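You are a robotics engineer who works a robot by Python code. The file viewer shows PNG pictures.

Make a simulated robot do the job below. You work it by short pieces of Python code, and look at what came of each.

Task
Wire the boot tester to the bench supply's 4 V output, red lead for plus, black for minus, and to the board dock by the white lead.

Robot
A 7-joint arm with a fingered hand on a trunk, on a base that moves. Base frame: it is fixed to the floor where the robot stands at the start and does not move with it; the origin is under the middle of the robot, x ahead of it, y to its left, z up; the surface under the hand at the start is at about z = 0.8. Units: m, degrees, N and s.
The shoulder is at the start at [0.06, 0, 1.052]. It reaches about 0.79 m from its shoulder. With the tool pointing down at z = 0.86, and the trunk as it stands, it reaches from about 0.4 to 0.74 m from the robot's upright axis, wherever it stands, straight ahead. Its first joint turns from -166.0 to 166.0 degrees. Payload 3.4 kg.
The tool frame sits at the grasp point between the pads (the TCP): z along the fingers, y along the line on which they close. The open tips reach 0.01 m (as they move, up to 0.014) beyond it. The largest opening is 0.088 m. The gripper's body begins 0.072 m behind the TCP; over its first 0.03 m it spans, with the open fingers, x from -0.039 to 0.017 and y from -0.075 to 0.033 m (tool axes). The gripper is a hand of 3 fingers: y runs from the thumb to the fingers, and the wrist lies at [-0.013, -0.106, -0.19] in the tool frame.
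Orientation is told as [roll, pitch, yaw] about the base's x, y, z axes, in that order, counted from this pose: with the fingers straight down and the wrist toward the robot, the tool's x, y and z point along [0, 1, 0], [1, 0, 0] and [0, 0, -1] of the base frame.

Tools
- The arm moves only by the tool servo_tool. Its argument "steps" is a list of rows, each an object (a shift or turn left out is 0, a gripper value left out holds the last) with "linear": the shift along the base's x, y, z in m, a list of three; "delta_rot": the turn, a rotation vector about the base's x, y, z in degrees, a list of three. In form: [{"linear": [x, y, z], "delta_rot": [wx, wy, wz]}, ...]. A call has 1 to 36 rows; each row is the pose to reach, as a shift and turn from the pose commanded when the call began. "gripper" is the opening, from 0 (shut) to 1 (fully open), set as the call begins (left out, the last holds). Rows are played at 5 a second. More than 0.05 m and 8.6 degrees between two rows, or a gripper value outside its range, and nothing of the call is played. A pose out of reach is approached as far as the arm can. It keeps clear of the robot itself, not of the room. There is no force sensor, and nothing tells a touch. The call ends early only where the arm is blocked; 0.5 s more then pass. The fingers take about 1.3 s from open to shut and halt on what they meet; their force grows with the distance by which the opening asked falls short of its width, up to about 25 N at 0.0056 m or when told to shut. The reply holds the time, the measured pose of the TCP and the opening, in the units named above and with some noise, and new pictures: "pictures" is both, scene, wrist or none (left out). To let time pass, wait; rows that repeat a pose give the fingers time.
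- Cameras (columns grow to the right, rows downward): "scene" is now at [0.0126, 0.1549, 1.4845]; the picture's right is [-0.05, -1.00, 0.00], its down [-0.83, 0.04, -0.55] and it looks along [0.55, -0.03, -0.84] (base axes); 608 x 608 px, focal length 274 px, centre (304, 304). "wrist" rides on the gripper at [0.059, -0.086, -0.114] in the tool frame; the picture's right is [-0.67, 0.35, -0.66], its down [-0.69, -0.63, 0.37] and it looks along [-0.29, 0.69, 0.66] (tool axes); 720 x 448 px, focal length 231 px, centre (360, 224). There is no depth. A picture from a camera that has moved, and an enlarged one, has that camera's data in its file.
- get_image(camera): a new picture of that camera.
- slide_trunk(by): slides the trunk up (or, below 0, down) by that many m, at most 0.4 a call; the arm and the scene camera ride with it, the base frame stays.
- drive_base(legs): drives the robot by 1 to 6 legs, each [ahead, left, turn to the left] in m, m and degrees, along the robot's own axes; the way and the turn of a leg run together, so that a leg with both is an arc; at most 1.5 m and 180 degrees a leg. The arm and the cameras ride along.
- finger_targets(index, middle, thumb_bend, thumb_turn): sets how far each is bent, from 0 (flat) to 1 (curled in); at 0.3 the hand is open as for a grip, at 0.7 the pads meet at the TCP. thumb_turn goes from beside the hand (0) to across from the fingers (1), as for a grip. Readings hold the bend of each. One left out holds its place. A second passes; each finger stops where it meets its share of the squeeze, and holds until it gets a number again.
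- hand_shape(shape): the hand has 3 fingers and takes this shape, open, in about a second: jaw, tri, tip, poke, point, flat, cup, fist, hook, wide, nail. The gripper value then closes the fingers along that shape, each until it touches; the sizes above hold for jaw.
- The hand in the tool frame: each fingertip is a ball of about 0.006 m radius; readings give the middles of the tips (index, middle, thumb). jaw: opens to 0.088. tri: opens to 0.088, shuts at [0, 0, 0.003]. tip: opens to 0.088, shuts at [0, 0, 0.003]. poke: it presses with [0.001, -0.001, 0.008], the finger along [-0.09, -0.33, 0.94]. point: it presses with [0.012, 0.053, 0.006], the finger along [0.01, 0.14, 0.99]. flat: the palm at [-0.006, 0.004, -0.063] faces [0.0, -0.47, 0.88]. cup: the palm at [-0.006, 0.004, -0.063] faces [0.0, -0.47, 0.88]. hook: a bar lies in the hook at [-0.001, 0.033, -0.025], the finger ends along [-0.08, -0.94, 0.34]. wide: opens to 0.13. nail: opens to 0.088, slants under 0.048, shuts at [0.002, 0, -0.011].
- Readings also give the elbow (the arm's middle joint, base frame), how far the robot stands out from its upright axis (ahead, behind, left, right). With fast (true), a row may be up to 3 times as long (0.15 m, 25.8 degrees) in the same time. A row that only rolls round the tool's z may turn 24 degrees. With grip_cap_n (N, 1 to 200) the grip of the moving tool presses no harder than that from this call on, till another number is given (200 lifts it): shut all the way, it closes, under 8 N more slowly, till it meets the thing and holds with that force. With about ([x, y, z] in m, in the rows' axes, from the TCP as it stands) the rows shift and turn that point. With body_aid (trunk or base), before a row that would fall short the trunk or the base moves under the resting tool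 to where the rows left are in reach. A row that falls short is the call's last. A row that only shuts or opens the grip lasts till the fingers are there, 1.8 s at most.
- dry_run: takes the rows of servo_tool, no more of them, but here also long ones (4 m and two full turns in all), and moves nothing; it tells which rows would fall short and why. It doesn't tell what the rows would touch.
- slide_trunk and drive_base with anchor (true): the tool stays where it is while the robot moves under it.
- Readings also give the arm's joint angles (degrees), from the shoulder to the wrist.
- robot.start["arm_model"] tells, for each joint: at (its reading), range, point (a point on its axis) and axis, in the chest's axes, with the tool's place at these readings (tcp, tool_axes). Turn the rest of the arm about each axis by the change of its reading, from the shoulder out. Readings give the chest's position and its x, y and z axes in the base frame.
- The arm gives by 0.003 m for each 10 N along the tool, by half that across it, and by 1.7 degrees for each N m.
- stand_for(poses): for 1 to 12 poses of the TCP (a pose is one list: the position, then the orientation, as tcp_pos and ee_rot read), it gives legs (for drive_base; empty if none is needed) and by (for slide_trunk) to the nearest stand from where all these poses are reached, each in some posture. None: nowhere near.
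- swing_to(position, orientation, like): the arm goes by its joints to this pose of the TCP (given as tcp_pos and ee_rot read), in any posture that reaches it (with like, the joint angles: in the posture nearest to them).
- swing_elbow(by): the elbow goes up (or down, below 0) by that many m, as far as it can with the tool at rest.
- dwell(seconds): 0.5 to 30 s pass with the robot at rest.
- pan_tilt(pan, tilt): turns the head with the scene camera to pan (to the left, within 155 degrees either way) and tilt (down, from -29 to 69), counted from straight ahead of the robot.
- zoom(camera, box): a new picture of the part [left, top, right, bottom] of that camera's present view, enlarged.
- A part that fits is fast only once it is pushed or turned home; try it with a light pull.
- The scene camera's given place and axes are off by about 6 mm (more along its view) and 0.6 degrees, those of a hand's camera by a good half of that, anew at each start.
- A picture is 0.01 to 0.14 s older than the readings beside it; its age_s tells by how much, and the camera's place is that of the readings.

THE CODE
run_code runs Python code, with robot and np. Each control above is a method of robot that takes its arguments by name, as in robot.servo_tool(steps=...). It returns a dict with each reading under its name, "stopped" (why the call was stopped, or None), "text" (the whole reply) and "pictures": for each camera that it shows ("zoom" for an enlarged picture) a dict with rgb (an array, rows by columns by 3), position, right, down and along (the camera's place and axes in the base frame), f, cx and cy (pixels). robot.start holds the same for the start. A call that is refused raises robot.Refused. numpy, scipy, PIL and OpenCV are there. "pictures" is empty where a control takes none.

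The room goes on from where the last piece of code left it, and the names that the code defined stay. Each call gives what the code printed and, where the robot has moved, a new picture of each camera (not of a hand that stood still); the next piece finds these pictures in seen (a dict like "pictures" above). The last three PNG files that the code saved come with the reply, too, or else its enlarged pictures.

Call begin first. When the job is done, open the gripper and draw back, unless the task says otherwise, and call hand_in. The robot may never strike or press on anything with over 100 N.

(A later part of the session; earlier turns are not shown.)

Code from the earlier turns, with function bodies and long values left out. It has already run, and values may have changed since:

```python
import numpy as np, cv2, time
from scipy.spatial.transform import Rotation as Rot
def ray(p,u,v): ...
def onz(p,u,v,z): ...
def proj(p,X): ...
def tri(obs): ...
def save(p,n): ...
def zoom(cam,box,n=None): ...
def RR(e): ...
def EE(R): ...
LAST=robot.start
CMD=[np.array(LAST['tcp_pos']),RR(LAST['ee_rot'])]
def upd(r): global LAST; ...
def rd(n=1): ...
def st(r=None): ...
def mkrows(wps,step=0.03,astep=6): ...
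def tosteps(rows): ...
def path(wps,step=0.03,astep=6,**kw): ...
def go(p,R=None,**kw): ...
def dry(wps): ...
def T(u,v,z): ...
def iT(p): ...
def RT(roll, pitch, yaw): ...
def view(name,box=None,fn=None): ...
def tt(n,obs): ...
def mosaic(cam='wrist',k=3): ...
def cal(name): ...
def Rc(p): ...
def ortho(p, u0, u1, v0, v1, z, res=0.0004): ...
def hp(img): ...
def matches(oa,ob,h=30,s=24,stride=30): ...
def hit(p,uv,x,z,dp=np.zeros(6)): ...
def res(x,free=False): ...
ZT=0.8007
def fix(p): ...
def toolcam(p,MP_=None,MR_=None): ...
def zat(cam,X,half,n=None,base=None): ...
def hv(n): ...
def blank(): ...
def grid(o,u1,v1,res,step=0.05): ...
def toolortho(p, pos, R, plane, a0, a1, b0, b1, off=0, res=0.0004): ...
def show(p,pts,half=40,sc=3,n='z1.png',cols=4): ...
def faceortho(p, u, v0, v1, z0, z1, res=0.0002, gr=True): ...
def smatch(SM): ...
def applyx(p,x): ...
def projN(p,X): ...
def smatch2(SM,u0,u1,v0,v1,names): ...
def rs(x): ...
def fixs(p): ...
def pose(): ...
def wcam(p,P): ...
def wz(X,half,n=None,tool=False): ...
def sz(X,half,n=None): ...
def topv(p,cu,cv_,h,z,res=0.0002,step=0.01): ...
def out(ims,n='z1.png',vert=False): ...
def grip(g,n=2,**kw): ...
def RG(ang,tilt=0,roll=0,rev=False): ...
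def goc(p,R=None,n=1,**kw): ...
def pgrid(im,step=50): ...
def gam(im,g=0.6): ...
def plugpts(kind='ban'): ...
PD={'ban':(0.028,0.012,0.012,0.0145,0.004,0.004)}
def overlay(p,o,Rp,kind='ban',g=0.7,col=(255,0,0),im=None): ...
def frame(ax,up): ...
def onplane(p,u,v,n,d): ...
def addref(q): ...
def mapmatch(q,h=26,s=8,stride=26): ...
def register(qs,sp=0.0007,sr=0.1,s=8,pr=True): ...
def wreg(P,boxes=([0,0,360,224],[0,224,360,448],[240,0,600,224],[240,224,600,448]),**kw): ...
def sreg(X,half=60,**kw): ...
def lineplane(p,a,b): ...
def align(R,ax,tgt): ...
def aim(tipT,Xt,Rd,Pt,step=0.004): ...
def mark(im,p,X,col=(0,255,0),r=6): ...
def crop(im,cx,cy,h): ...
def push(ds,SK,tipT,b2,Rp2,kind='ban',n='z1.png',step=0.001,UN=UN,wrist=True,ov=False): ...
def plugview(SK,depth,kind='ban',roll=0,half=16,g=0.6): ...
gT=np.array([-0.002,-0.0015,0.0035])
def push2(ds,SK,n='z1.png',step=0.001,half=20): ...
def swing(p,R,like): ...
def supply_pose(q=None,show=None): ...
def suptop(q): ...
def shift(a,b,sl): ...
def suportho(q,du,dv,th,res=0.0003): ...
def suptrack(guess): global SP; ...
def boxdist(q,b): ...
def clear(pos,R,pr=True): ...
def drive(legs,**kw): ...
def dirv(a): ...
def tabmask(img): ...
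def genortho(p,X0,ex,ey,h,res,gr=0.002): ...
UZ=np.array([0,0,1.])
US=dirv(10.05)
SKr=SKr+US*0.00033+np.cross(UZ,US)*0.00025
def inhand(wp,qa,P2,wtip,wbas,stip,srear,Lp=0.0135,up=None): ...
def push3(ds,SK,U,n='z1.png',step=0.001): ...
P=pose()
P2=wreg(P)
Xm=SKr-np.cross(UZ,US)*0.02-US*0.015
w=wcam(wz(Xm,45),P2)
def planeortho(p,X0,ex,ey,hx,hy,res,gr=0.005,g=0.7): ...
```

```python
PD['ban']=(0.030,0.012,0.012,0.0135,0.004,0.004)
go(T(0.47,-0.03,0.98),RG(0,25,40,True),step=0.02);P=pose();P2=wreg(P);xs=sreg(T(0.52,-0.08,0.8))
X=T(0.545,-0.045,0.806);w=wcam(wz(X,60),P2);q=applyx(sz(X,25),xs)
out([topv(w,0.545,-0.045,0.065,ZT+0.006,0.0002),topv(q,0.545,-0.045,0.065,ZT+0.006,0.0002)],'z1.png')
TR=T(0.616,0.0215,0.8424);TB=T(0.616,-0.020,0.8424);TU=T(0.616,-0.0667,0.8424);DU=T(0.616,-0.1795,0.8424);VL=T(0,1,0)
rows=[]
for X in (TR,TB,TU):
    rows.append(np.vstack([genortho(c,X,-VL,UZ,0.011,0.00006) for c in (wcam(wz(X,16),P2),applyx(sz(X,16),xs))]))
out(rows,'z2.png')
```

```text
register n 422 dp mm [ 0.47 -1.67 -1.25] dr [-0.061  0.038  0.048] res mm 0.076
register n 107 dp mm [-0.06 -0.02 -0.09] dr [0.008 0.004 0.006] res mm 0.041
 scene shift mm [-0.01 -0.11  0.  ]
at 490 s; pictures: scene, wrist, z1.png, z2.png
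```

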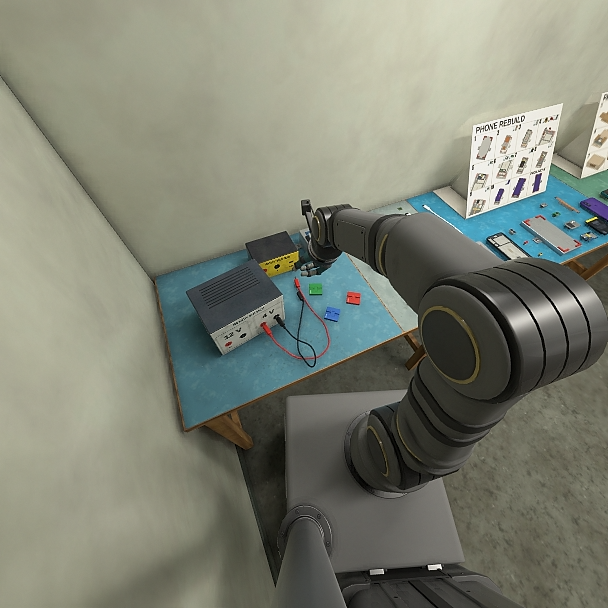

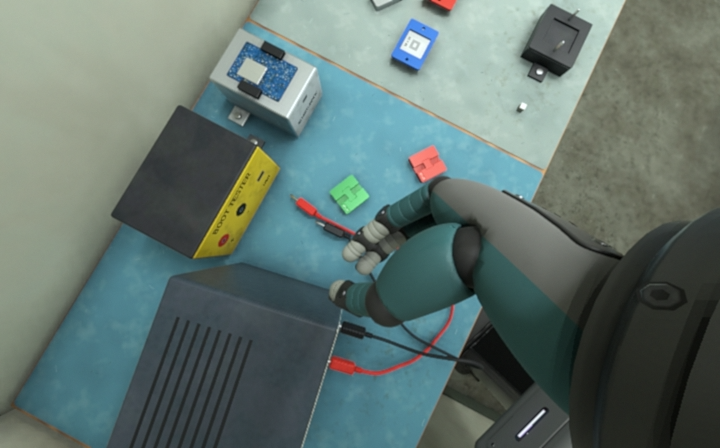

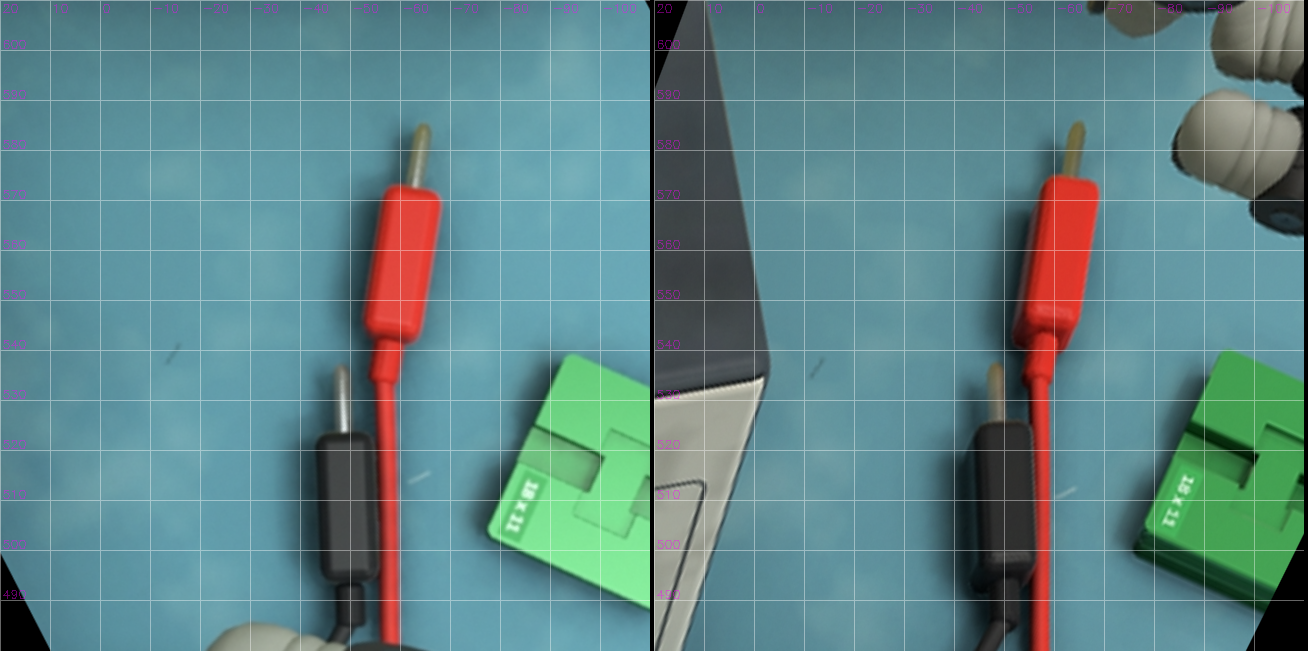

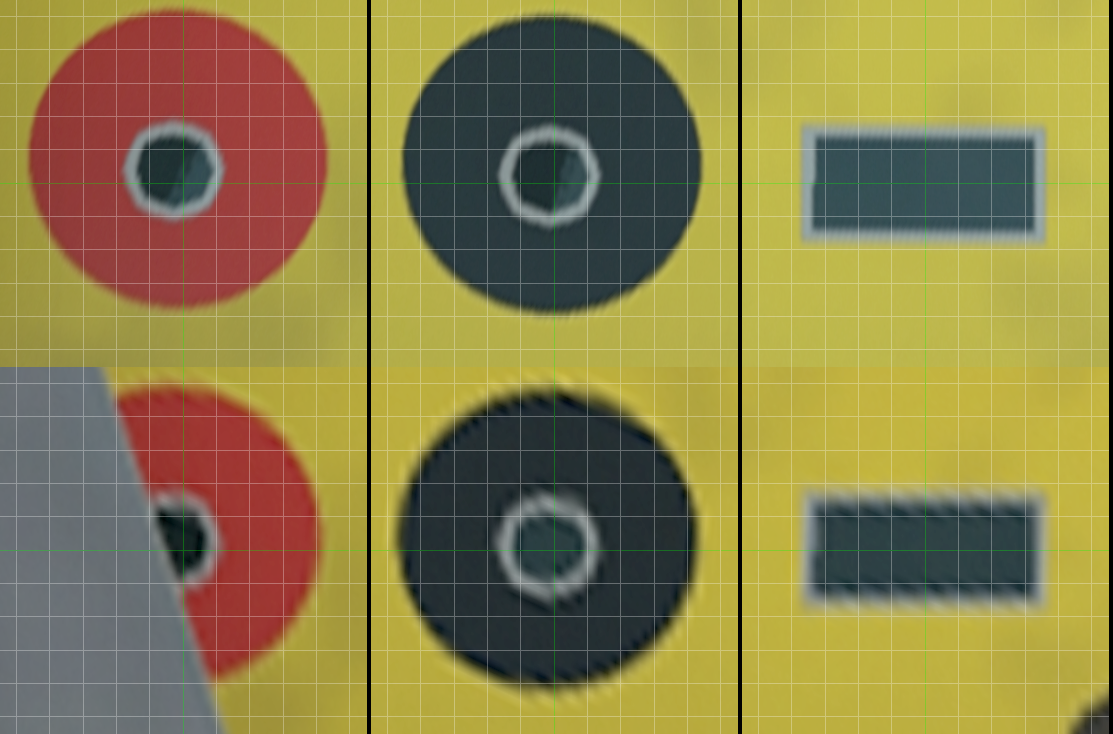

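```python
TR=T(0.6163,0.0221,0.8425);TB=T(0.61617,-0.0197,0.8425);TU=T(0.616,-0.0666,0.8424);UT=dirv(-0.2)
Rr=RG(-8.9,8,0,True);Xr=T(0.558,-0.0602,0.8112)-Rr@np.array([0,-0.0012,0]);clear(Xr,Rr)
Ri=RG(0,8,55,True);tp_=np.array([0.0275,-0.0025,0.008])
for d in (-0.02,0,0.009): clear(TR+UT*d-Ri@tp_,Ri)
print(dry([(Xr+[0,0,0.09],Rr),(Xr,Rr),(Xr+[0,0,0.05],Rr),(T(0.56,-0.02,0.86),Ri),(TR+UT*0.01-Ri@tp_,Ri)]))
```

```text
{'supply': (-0.004, 'lk'), 'tester': (0.034, 'cam'), 'reach': 0.488}
{'supply': (0.008, 'th'), 'tester': (0.036, 'dip1'), 'reach': 0.476}
{'supply': (0.012, 'th'), 'tester': (0.016, 'dip1'), 'reach': 0.496}
{'supply': (0.013, 'th'), 'tester': (0.007, 'dip1'), 'reach': 0.505}
every row is in reach
fingertips at the last pose, as now bent (base frame): [[0.557, 0.23, 0.831], [0.545, 0.227, 0.83], [0.547, 0.242, 0.853]]
at 490 s; pictures: scene, wrist
```

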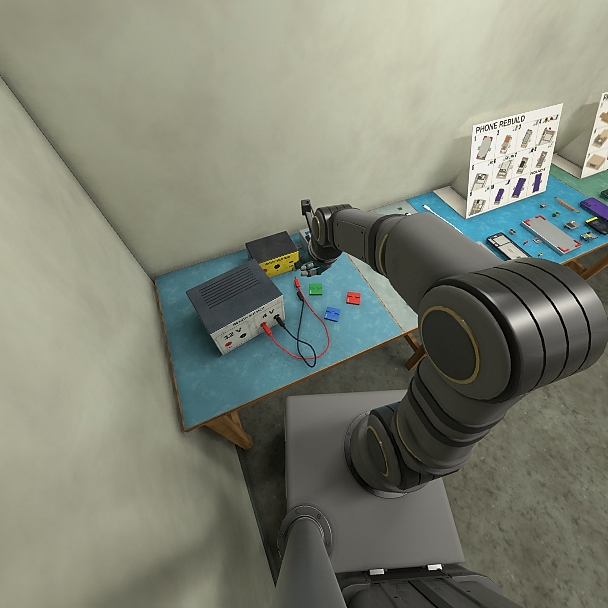

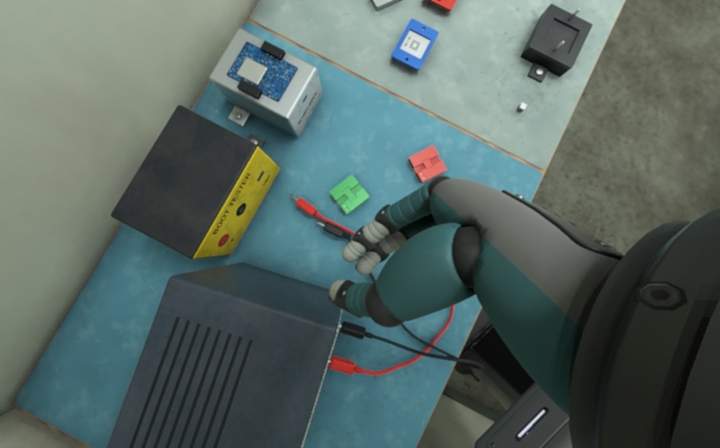

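```python
Rr=RG(-8.9,7,3.5,True);Xr=T(0.558,-0.0602,0.8112)-Rr@np.array([0,-0.0012,0])+T(0,-0.003,0);clear(Xr,Rr)
path([(Xr+[0,0,0.10],Rr),(Xr+[0,0,0.035],Rr)],step=0.015,gripper=0.26);st()
P=pose();P2=wreg(P);print('true-cmd',iT(P2[0]-CMD[0]))
aim(np.zeros(3),Xr+[0,0,0.008],Rr,P2,step=0.006);P=pose();P2=wreg(P);print(iT(P2[0]-Xr),np.degrees(Rot.from_matrix(P2[1]@Rr.T).as_rotvec()))
aim(np.zeros(3),Xr+[0,0,-0.0012],Rr,P2,step=0.003);P=pose();P2=wreg(P);print(iT(P2[0]-Xr),np.degrees(Rot.from_matrix(P2[1]@Rr.T).as_rotvec()),LAST['fingertips'])
a=wz([0.008,0,0.003],36,tool=True);out([pgrid(gam(a['rgb'],0.8))])
```

```text
{'supply': (0.006, 'lk'), 'tester': (0.038, 'cam'), 'reach': 0.486}
t 493.4 tcp [0.5427, 0.1426, 0.846] rot [7.0, 3.4, -77.8] w 0.0235 q [-29.1, 48.1, -1.6, 79.5, -37.8, 62.2, 129.3] elb [0.2525, 0.1064, 1.1996]
register n 82 dp mm [-0.15 -1.29  0.64] dr [-0.014 -0.024 -0.037] res mm 0.069
true-cmd [-0.0009 -0.0014 -0.    ]
register n 73 dp mm [-0.69 -1.    0.22] dr [ 0.035  0.012 -0.089] res mm 0.061
[ 0.0007 -0.0004  0.0084] [-0.1005  0.018  -0.1143]
register n 49 dp mm [-1.08 -1.71  1.03] dr [-0.003 -0.011 -0.03 ] res mm 0.052
[-0.0005 -0.0007  0.0011] [-0.0895 -0.1703  0.2621] [[0.0049, 0.0184, 0.0033], [-0.0083, 0.0175, 0.0026], [0.0007, -0.0182, 0.0023]]
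at 498 s; pictures: scene, wrist, z1.png
```

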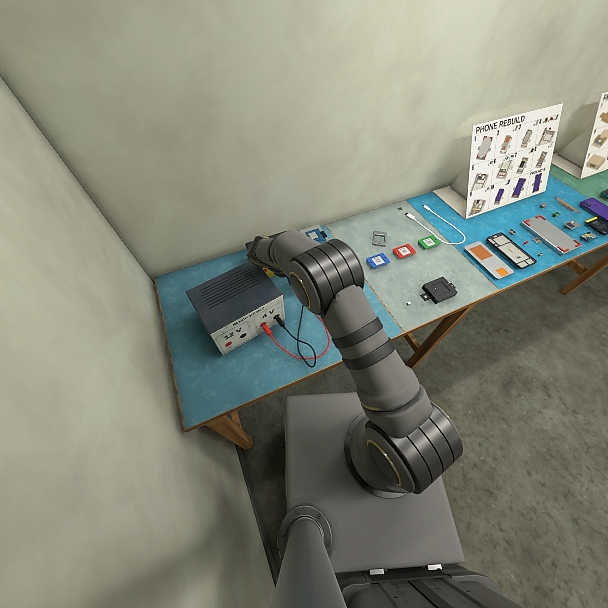

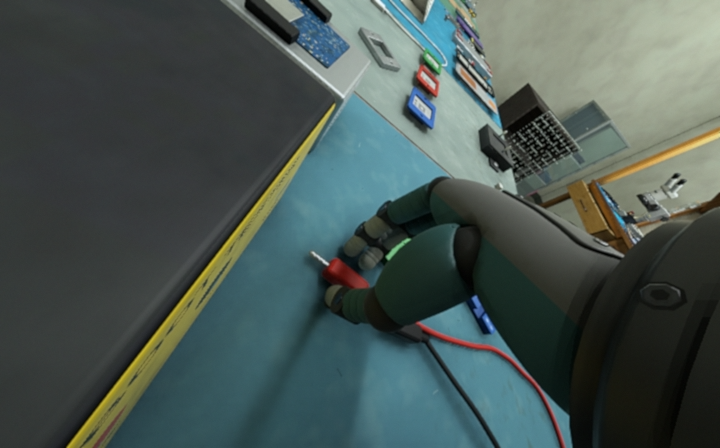

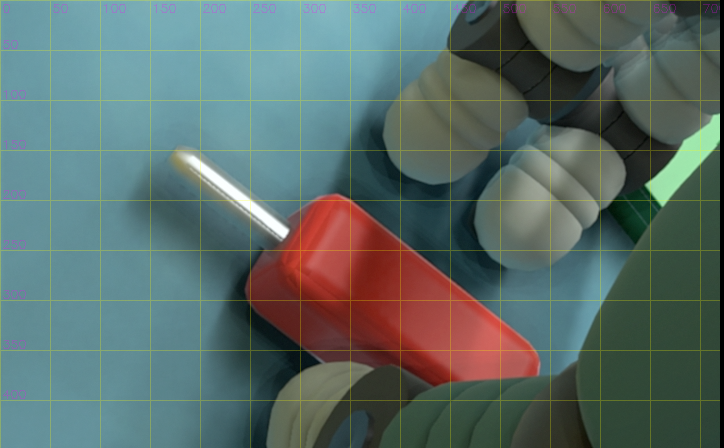

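```python
go(CMD[0]+T(0,-0.0003,0),RG(-8.9,5.5,1.5,True)@Rr.T@CMD[1],step=0.002,astep=1);P=pose();print(iT(P[0]-CMD[0]))
grip(0.0,7,grip_cap_n=8);P=pose();P2=wreg(P);print(iT(P2[0]-Xr),LAST['gripper_width'],LAST['fingertips'])
b=wz([0.008,0,0.003],36,tool=True)
go(CMD[0]+[0,0,0.007],step=0.003);go(CMD[0]+[0,0,0.02],step=0.01);print(LAST['gripper_width'],LAST['fingertips'])
c=wz([0.008,0,0.003],36,tool=True);out([pgrid(gam(b['rgb'],0.8)),pgrid(gam(c['rgb'],0.8))])
```

```text
[ 0.0005 -0.0005  0.0011]
register n 63 dp mm [-0.23 -1.1   1.  ] dr [-0.064 -0.032 -0.017] res mm 0.047
[ 0.     -0.001   0.0002] 0.0087 [[0.0061, 0.0082, 0.0031], [-0.0103, 0.0106, 0.0029], [-0.0001, -0.0125, 0.0017]]
0.0083 [[0.0061, 0.0082, 0.0031], [-0.0103, 0.0106, 0.0029], [-0.0001, -0.0125, 0.0017]]
at 505 s; pictures: scene, wrist, z1.png
```

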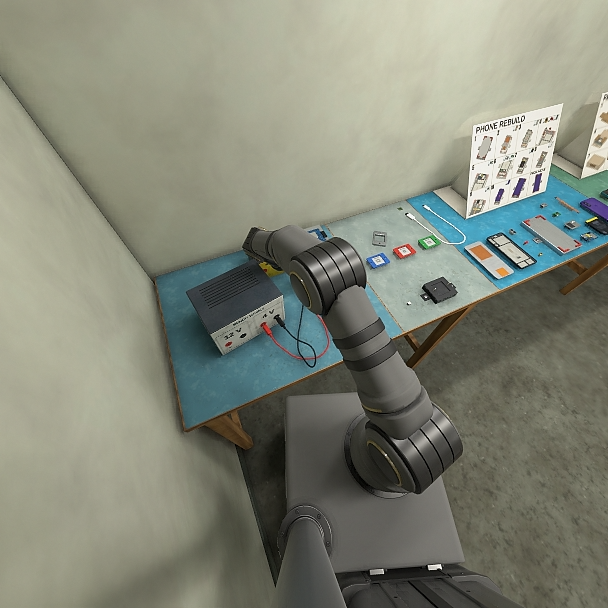

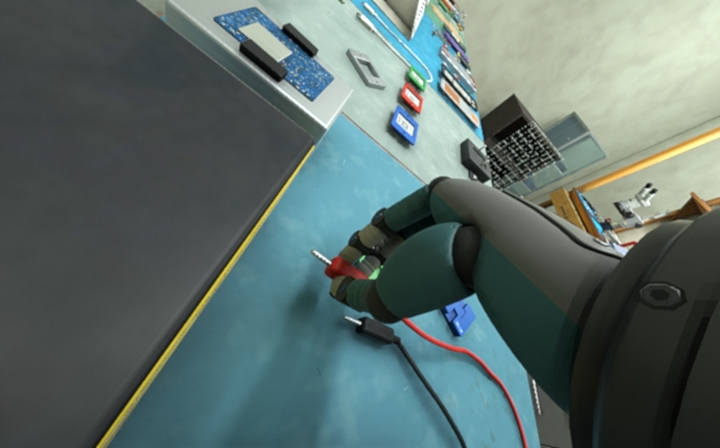

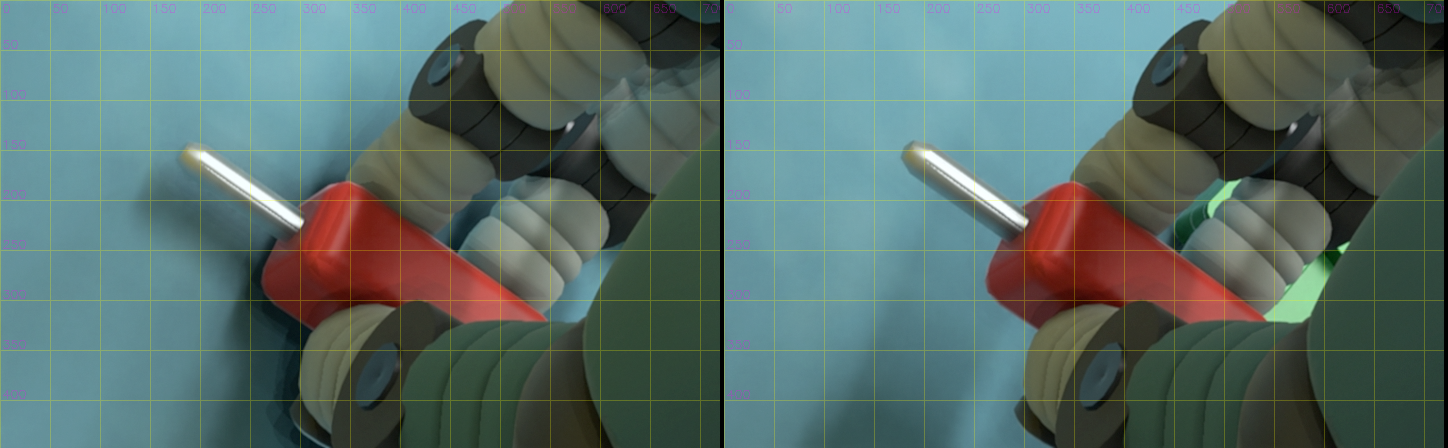

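```python
bw=wcam(b,P2);tipP=P2[1].T@(onz(bw,186,149,ZT+0.006)-P2[0]);basP=P2[1].T@(onz(bw,293,224,ZT+0.006)-P2[0]);upT=P2[1].T@UZ;print(tipP,basP);Rp=frame(tipP-basP,upT)
Ri=RG(0,6,55,True)
path([(T(0.558,-0.058,0.855),RG(-5,6,25,True)),(T(0.562,-0.02,0.852),Ri)],step=0.012,astep=7);st();P=pose();P2=wreg(P);xs=sreg(T(0.47,-0.08,0.8))
qa=applyx(sz(P2[0]+P2[1]@np.array([0.005,0,0.005]),16),xs);wp=wcam(wz([0.014,-0.002,0.006],20,tool=True),P2)
out([pgrid(gam(qa['rgb'],0.8)),overlay(qa,P2[0]+P2[1]@basP,P2[1]@Rp,col=(0,0,255))],'z1.png');out([pgrid(gam(wp['rgb'],0.8))],'z2.png')
```

```text
[ 0.0259 -0.0038  0.0073] [ 0.013 -0.003  0.006]
t 507.2 tcp [0.5317, 0.1863, 0.8531] rot [6.0, 55.0, -68.7] w 0.0082 q [6.8, 49.5, 25.1, 80.4, -0.5, 51.5, 83.4] elb [0.2769, -0.0122, 1.1976]
register n 68 dp mm [-0.82 -1.22 -0.49] dr [-0.048 -0.038  0.014] res mm 0.066
register n 172 dp mm [ 0.01 -0.08  0.05] dr [-0.002 -0.003  0.01 ] res mm 0.041
 scene shift mm [ 0.02 -0.04  0.  ]
at 508 s; pictures: scene, wrist, z1.png, z2.png
```

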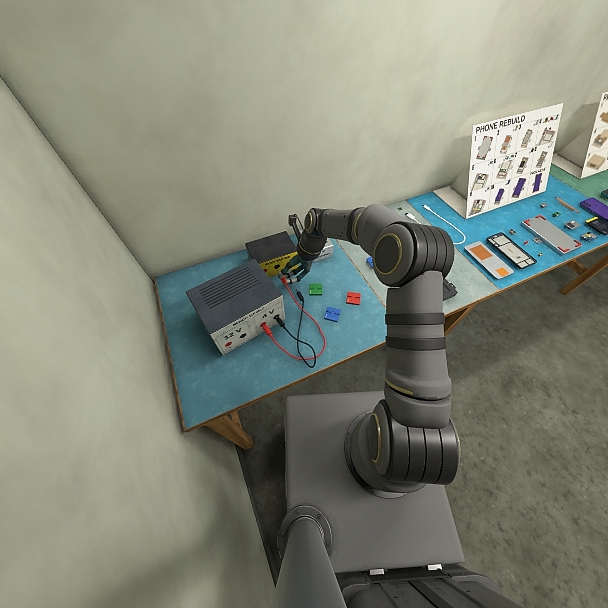

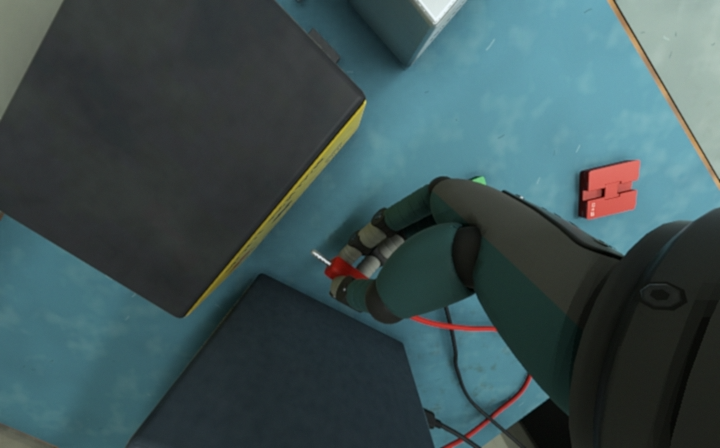

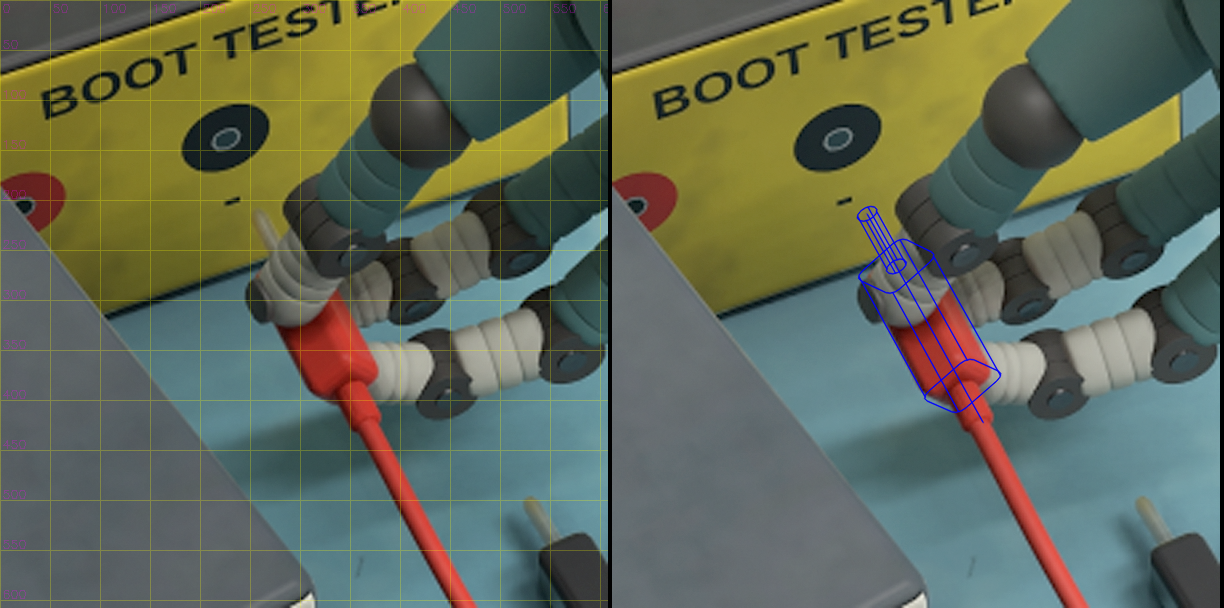

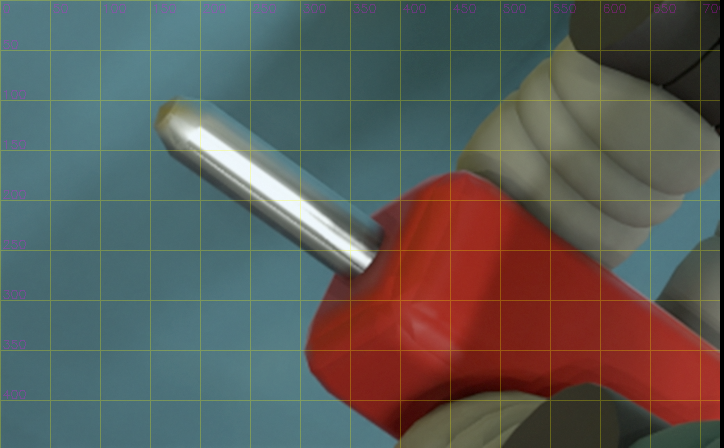

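```python
tipT,ax=inhand(wp,qa,P2,(167,111),(360,252),(261,213),(366,426));print(tipP,Rp[:,0])
Rp2=frame(ax,upT);b2=tipT-ax*0.0135
Rd=align(P2[1],ax,UT)
for d in (-0.02,0.009): clear(TR+UT*d-Rd@tipT,Rd)
aim(tipT,TR-UT*0.012-VL*0.015,Rd,P2,step=0.008);P=pose();P2=wreg(P)
aim(tipT,TR-UT*0.005,Rd,P2);P=pose();P2=wreg(P);print('tip-socket',iT(P2[0]+P2[1]@tipT-TR+UT*0.005))
wp=wcam(wz([0.018,-0.002,0.006],24,tool=True),P2);qa=applyx(sz(TR-UT*0.012,16),xs)
out([mark(overlay(q,P2[0]+P2[1]@b2,P2[1]@Rp2,col=(0,0,255)),q,TR) for q in (wp,qa)],'z1.png')
```

```text
tip [ 0.026  -0.0041  0.0064] [0.0004, 0.0004] rear [-0.0261 -0.0012  0.003 ] len 0.05228605787178174 ax [ 0.9964 -0.0549  0.0653]
[ 0.0259 -0.0038  0.0073] [ 0.9929 -0.0625  0.1008]
{'supply': (0.009, 'th'), 'tester': (0.032, 'mcp1'), 'reach': 0.497}
{'supply': (0.014, 'th'), 'tester': (0.003, 'mcp1'), 'reach': 0.525}
register n 45 dp mm [-0.62 -1.12  0.1 ] dr [-0.022  0.033  0.023] res mm 0.077
register n 38 dp mm [-0.13 -2.49 -0.23] dr [0.002 0.039 0.03 ] res mm 0.086
tip-socket [ 0.0001 -0.0007  0.0004]
at 512 s; pictures: scene, wrist, z1.png
```

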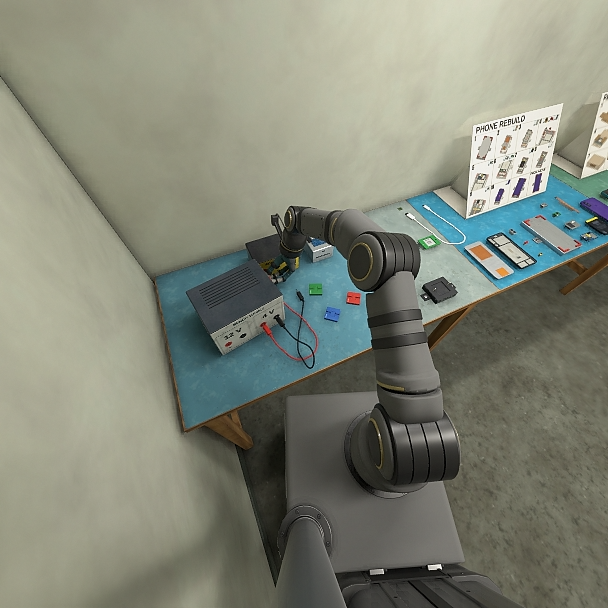

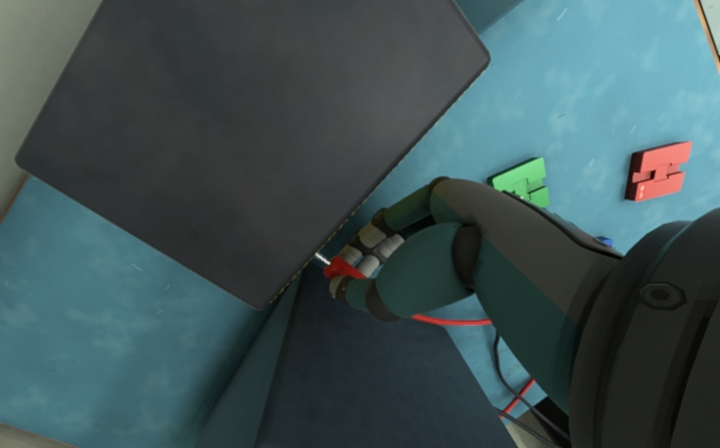

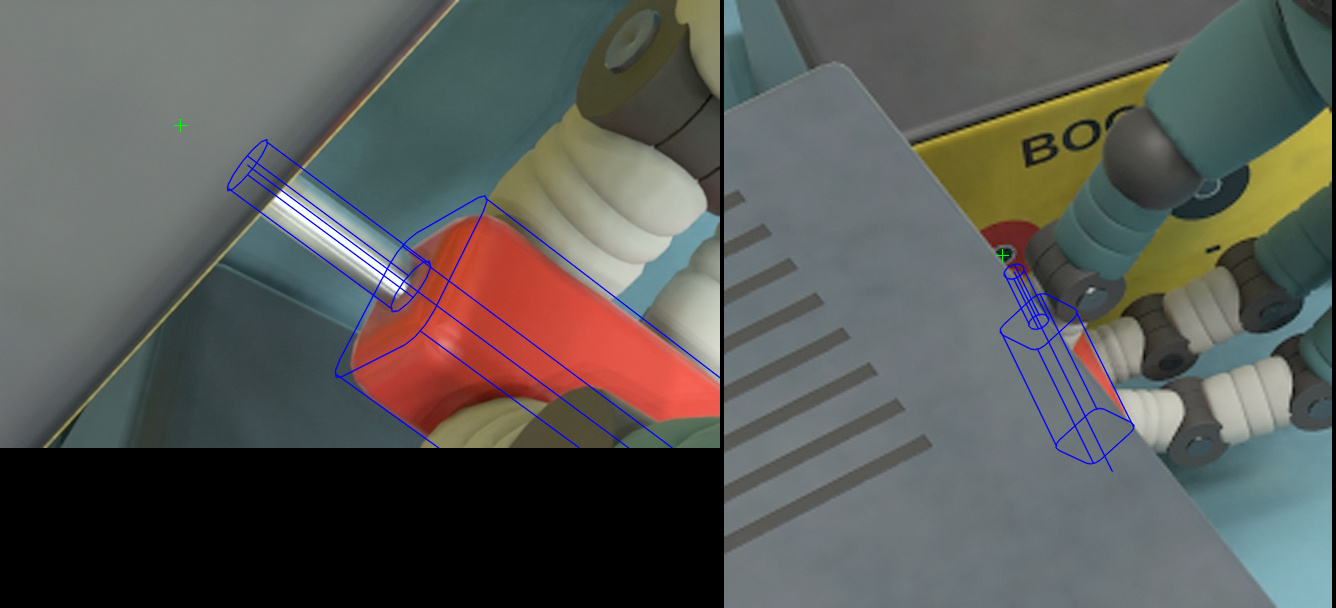

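```python
tipT=tipT+P2[1].T@T(0,-0.0005,0);b2=tipT-ax*0.0135
aim(tipT,TR-UT*0.002,Rd,P2)
P=push3([0.002,0.002,0.003],TR,UT)
```

```text
adv 0.002 tip-socket(read) [0.0005 0.0014 0.0005] cmd err [ 0.0009 -0.0006 -0.0006] 0.0078 [0.68, 0.67, 0.65, 1.0]
adv 0.002 tip-socket(read) [0.0016 0.0018 0.0004] cmd err [-0.     -0.     -0.0007] 0.0077 [0.68, 0.67, 0.65, 1.0]
adv 0.003 tip-socket(read) [0.0047 0.0013 0.0007] cmd err [ 0.0001 -0.0006 -0.0003] 0.0081 [0.68, 0.67, 0.65, 1.0]
at 518 s; pictures: scene, wrist, z1.png
```

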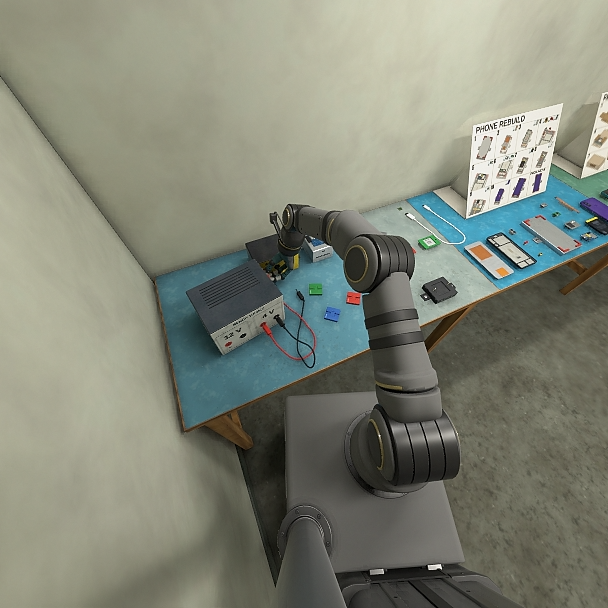

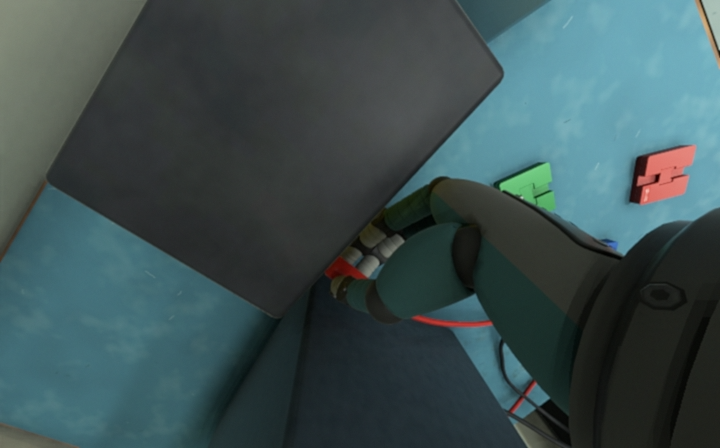

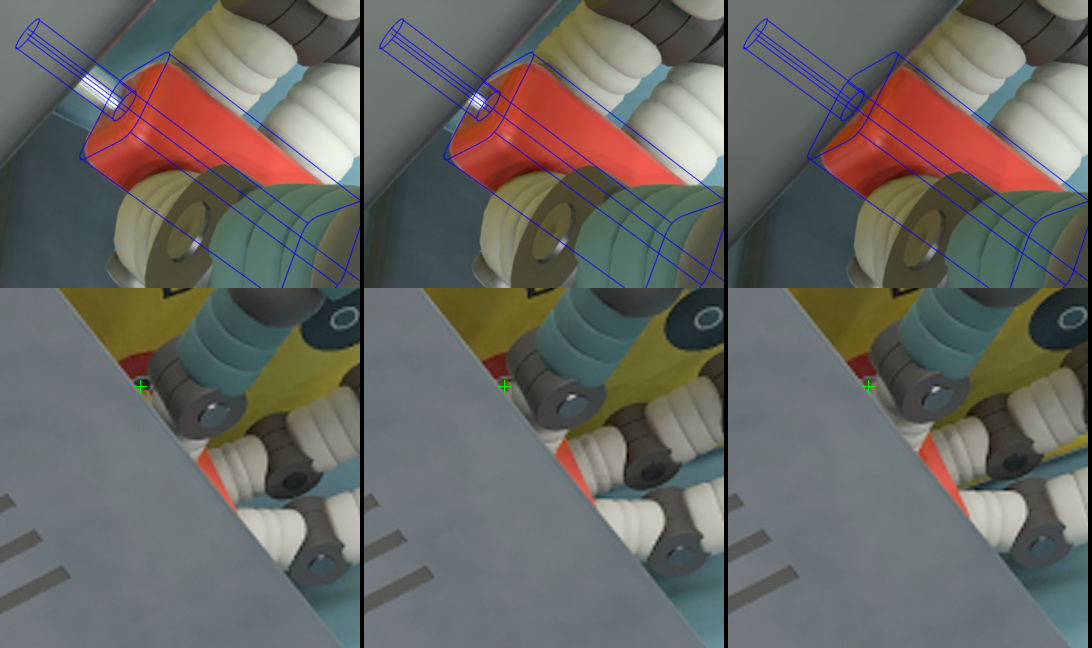

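```python
P=push3([0.003,0.002,0.002,0.002],TR,UT)
```

```text
adv 0.003 tip-socket(read) [0.007  0.0008 0.0004] cmd err [-0.0006 -0.0011 -0.0007] 0.008 [0.68, 0.67, 0.65, 1.0]
adv 0.002 tip-socket(read) [0.0088 0.0006 0.0013] cmd err [-0.0008 -0.0012  0.0003] 0.0084 [0.68, 0.67, 0.65, 1.0]
adv 0.002 tip-socket(read) [0.0101 0.0007 0.0017] cmd err [-0.0015 -0.0012  0.0008] 0.0088 [0.68, 0.67, 0.65, 1.0]
adv 0.002 tip-socket(read) [ 0.011  -0.0001  0.0017] cmd err [-0.0026 -0.002   0.0008] 0.008 [0.68, 0.67, 0.65, 1.0]
at 524 s; pictures: scene, wrist, z1.png
```

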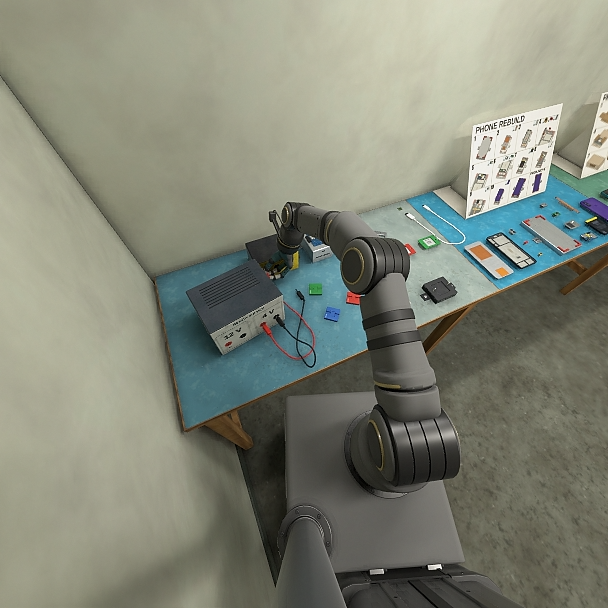

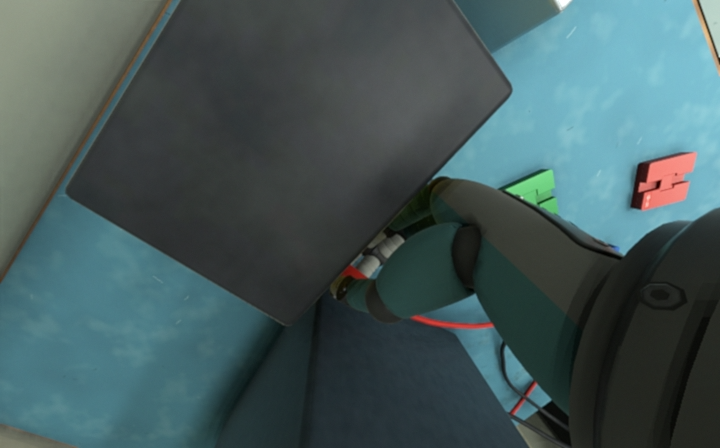

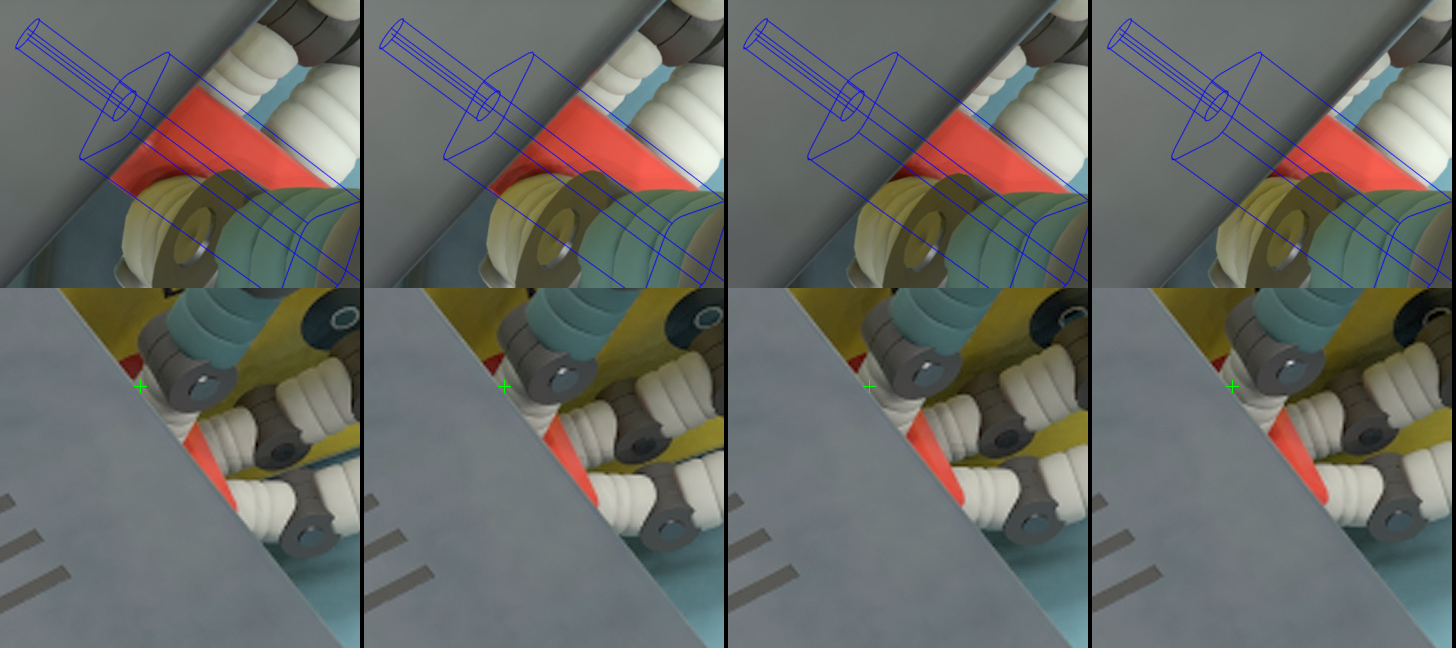

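```python
go(CMD[0]-UT*0.0035,step=0.001);P=pose();print(iT(P[0]-CMD[0]))
grip(0.19,7);print(LAST['gripper_width'],LAST['fingertips'])
go(CMD[0]+CMD[1]@np.array([0,0,-0.025])-UT*0.003,step=0.006)
go(CMD[0]+T(-0.015,-0.005,0.025),RG(0,22,50,True),step=0.008);P=pose();P2=wreg(P)
w=wcam(wz(TR-UT*0.02,36),P2)
out([gam(w['rgb'],0.7),planeortho(w,TR,-VL,UT,0.03,0.045,0.00012)])
```

```text
[ 0.0001 -0.0012 -0.0002]
0.0165 [[0.0047, 0.0131, 0.0044], [-0.0089, 0.0142, 0.0029], [0.0005, -0.015, 0.0023]]
register n 129 dp mm [-0.7  -1.41  0.14] dr [ 0.026 -0.048  0.044] res mm 0.098
at 531 s; pictures: scene, wrist, z1.png
```

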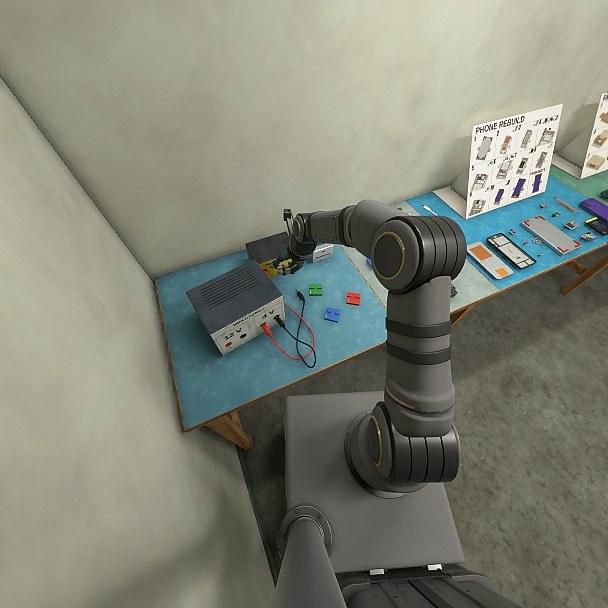

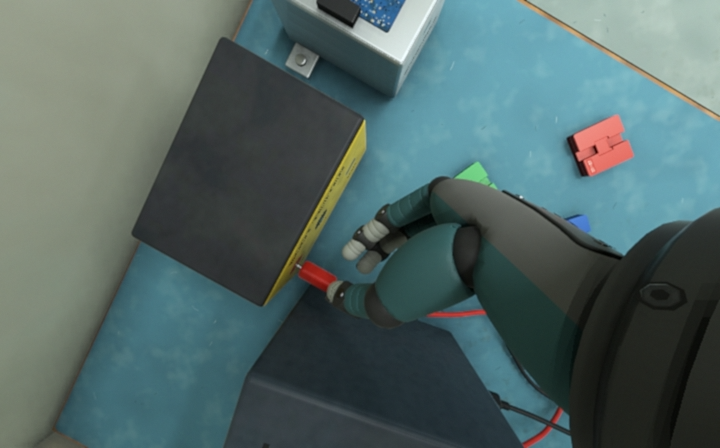

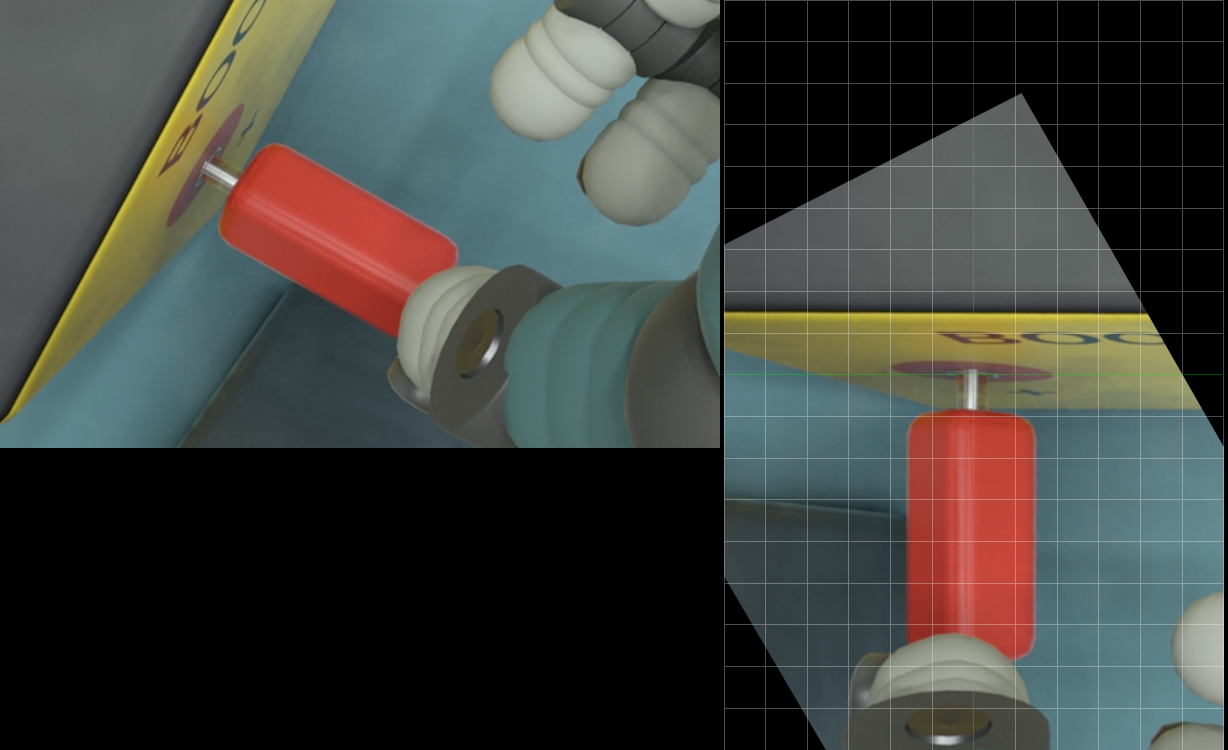

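```python
R=RG(0,22,55,True);Xg=TR-UT*(0.005+0.015);clear(Xg-R@gT,R)
aim(gT,Xg+R@np.array([0,0,-0.02]),R,P2,step=0.008);P=pose();P2=wreg(P)
aim(gT,Xg,R,P2)
grip(0.0,6,grip_cap_n=25);print(LAST['gripper_width'],LAST['fingertips'])
def push4(ds,SK,U,n='z1.png',half=20):
    ims=[]
    for d in ds:
        go(CMD[0]+U*d,step=0.001);P=pose()
        print('adv',d,'cmd err',iT(P[0]-CMD[0]),LAST['gripper_width'],LAST['bend'])
        w=wz(SK-U*0.006,half);ims.append(gam(w['rgb'],0.6)[:,150:510])
    out(ims,n);return P
P=push4([0.0,0.004,0.003,0.002],TR,UT)
go(CMD[0]-UT*0.008,step=0.002)
```

```text
{'supply': (0.013, 'th'), 'tester': (0.006, 'idx'), 'reach': 0.459}
register n 62 dp mm [ 0.02 -1.42 -0.58] dr [0.037 0.013 0.023] res mm 0.099
0.006 [[0.0051, 0.0081, 0.0039], [-0.0103, 0.0083, 0.0033], [0.0014, -0.0097, 0.0017]]
adv 0.0 cmd err [-0.0005  0.     -0.0019] 0.006 [0.68, 0.68, 0.65, 1.0]
adv 0.004 cmd err [-0.0017 -0.0003 -0.0014] 0.0057 [0.68, 0.68, 0.65, 1.0]
adv 0.003 cmd err [-0.0025  0.0005 -0.0008] 0.0057 [0.68, 0.68, 0.65, 1.0]
adv 0.002 cmd err [-0.003  -0.0006 -0.0008] 0.0057 [0.68, 0.68, 0.65, 1.0]
at 543 s; pictures: scene, wrist, z1.png
```

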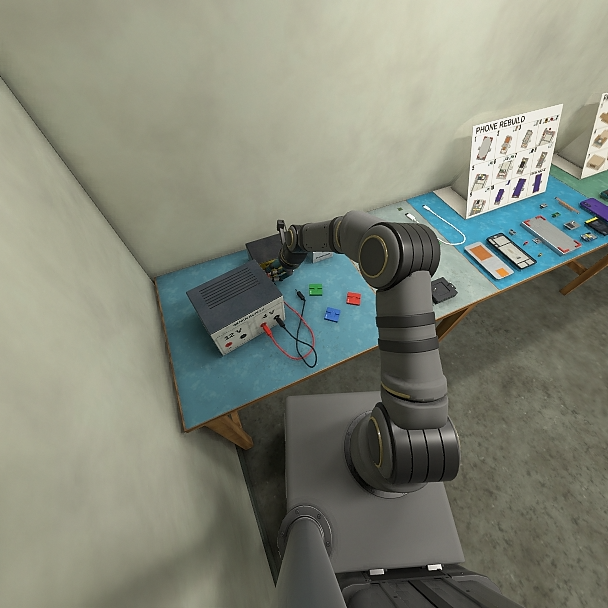

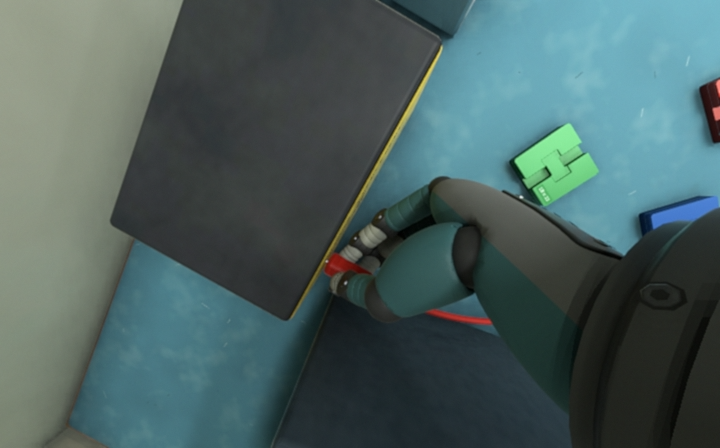

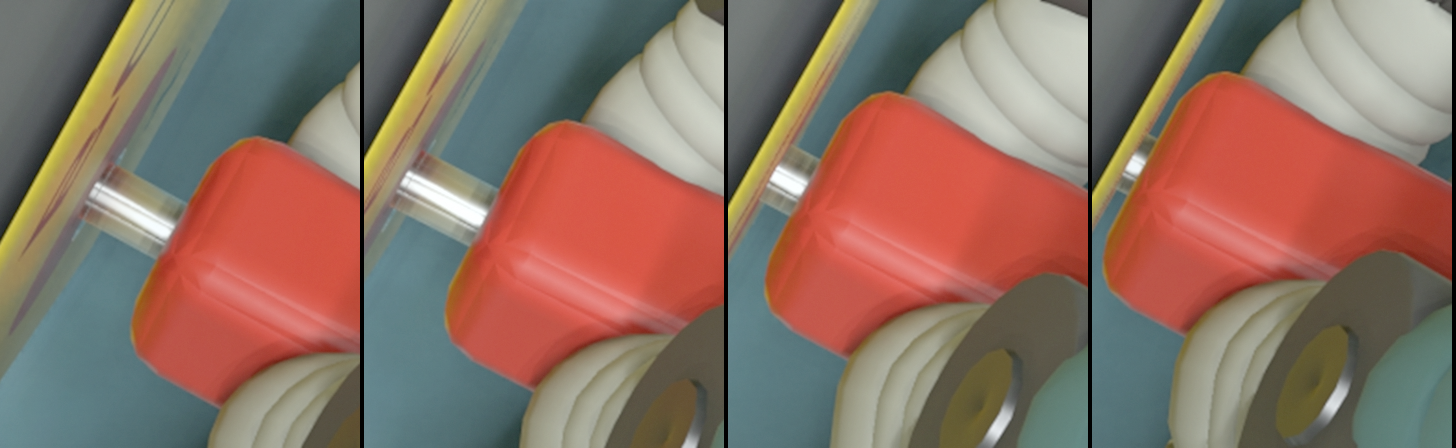

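```python
P=pose();P2=wreg(P);print('err',iT(P[0]-CMD[0]),LAST['fingertips'],'grasp pt',iT(P2[0]+P2[1]@gT-TR))
w=wcam(wz(TR-UT*0.012,26),P2)
out([gam(w['rgb'],0.7),planeortho(w,TR,-VL,UT,0.03,0.035,0.00012)])
```

```text
register n 57 dp mm [-0.62 -1.54  0.48] dr [-0.014  0.055  0.013] res mm 0.121
err [ 0.0026  0.0007 -0.001 ] [[0.0062, 0.0078, 0.0037], [-0.0103, 0.0083, 0.0033], [0.0024, -0.0099, 0.0018]] grasp pt [-0.0169  0.0012 -0.0003]
at 543 s; pictures: scene, wrist, z1.png
```

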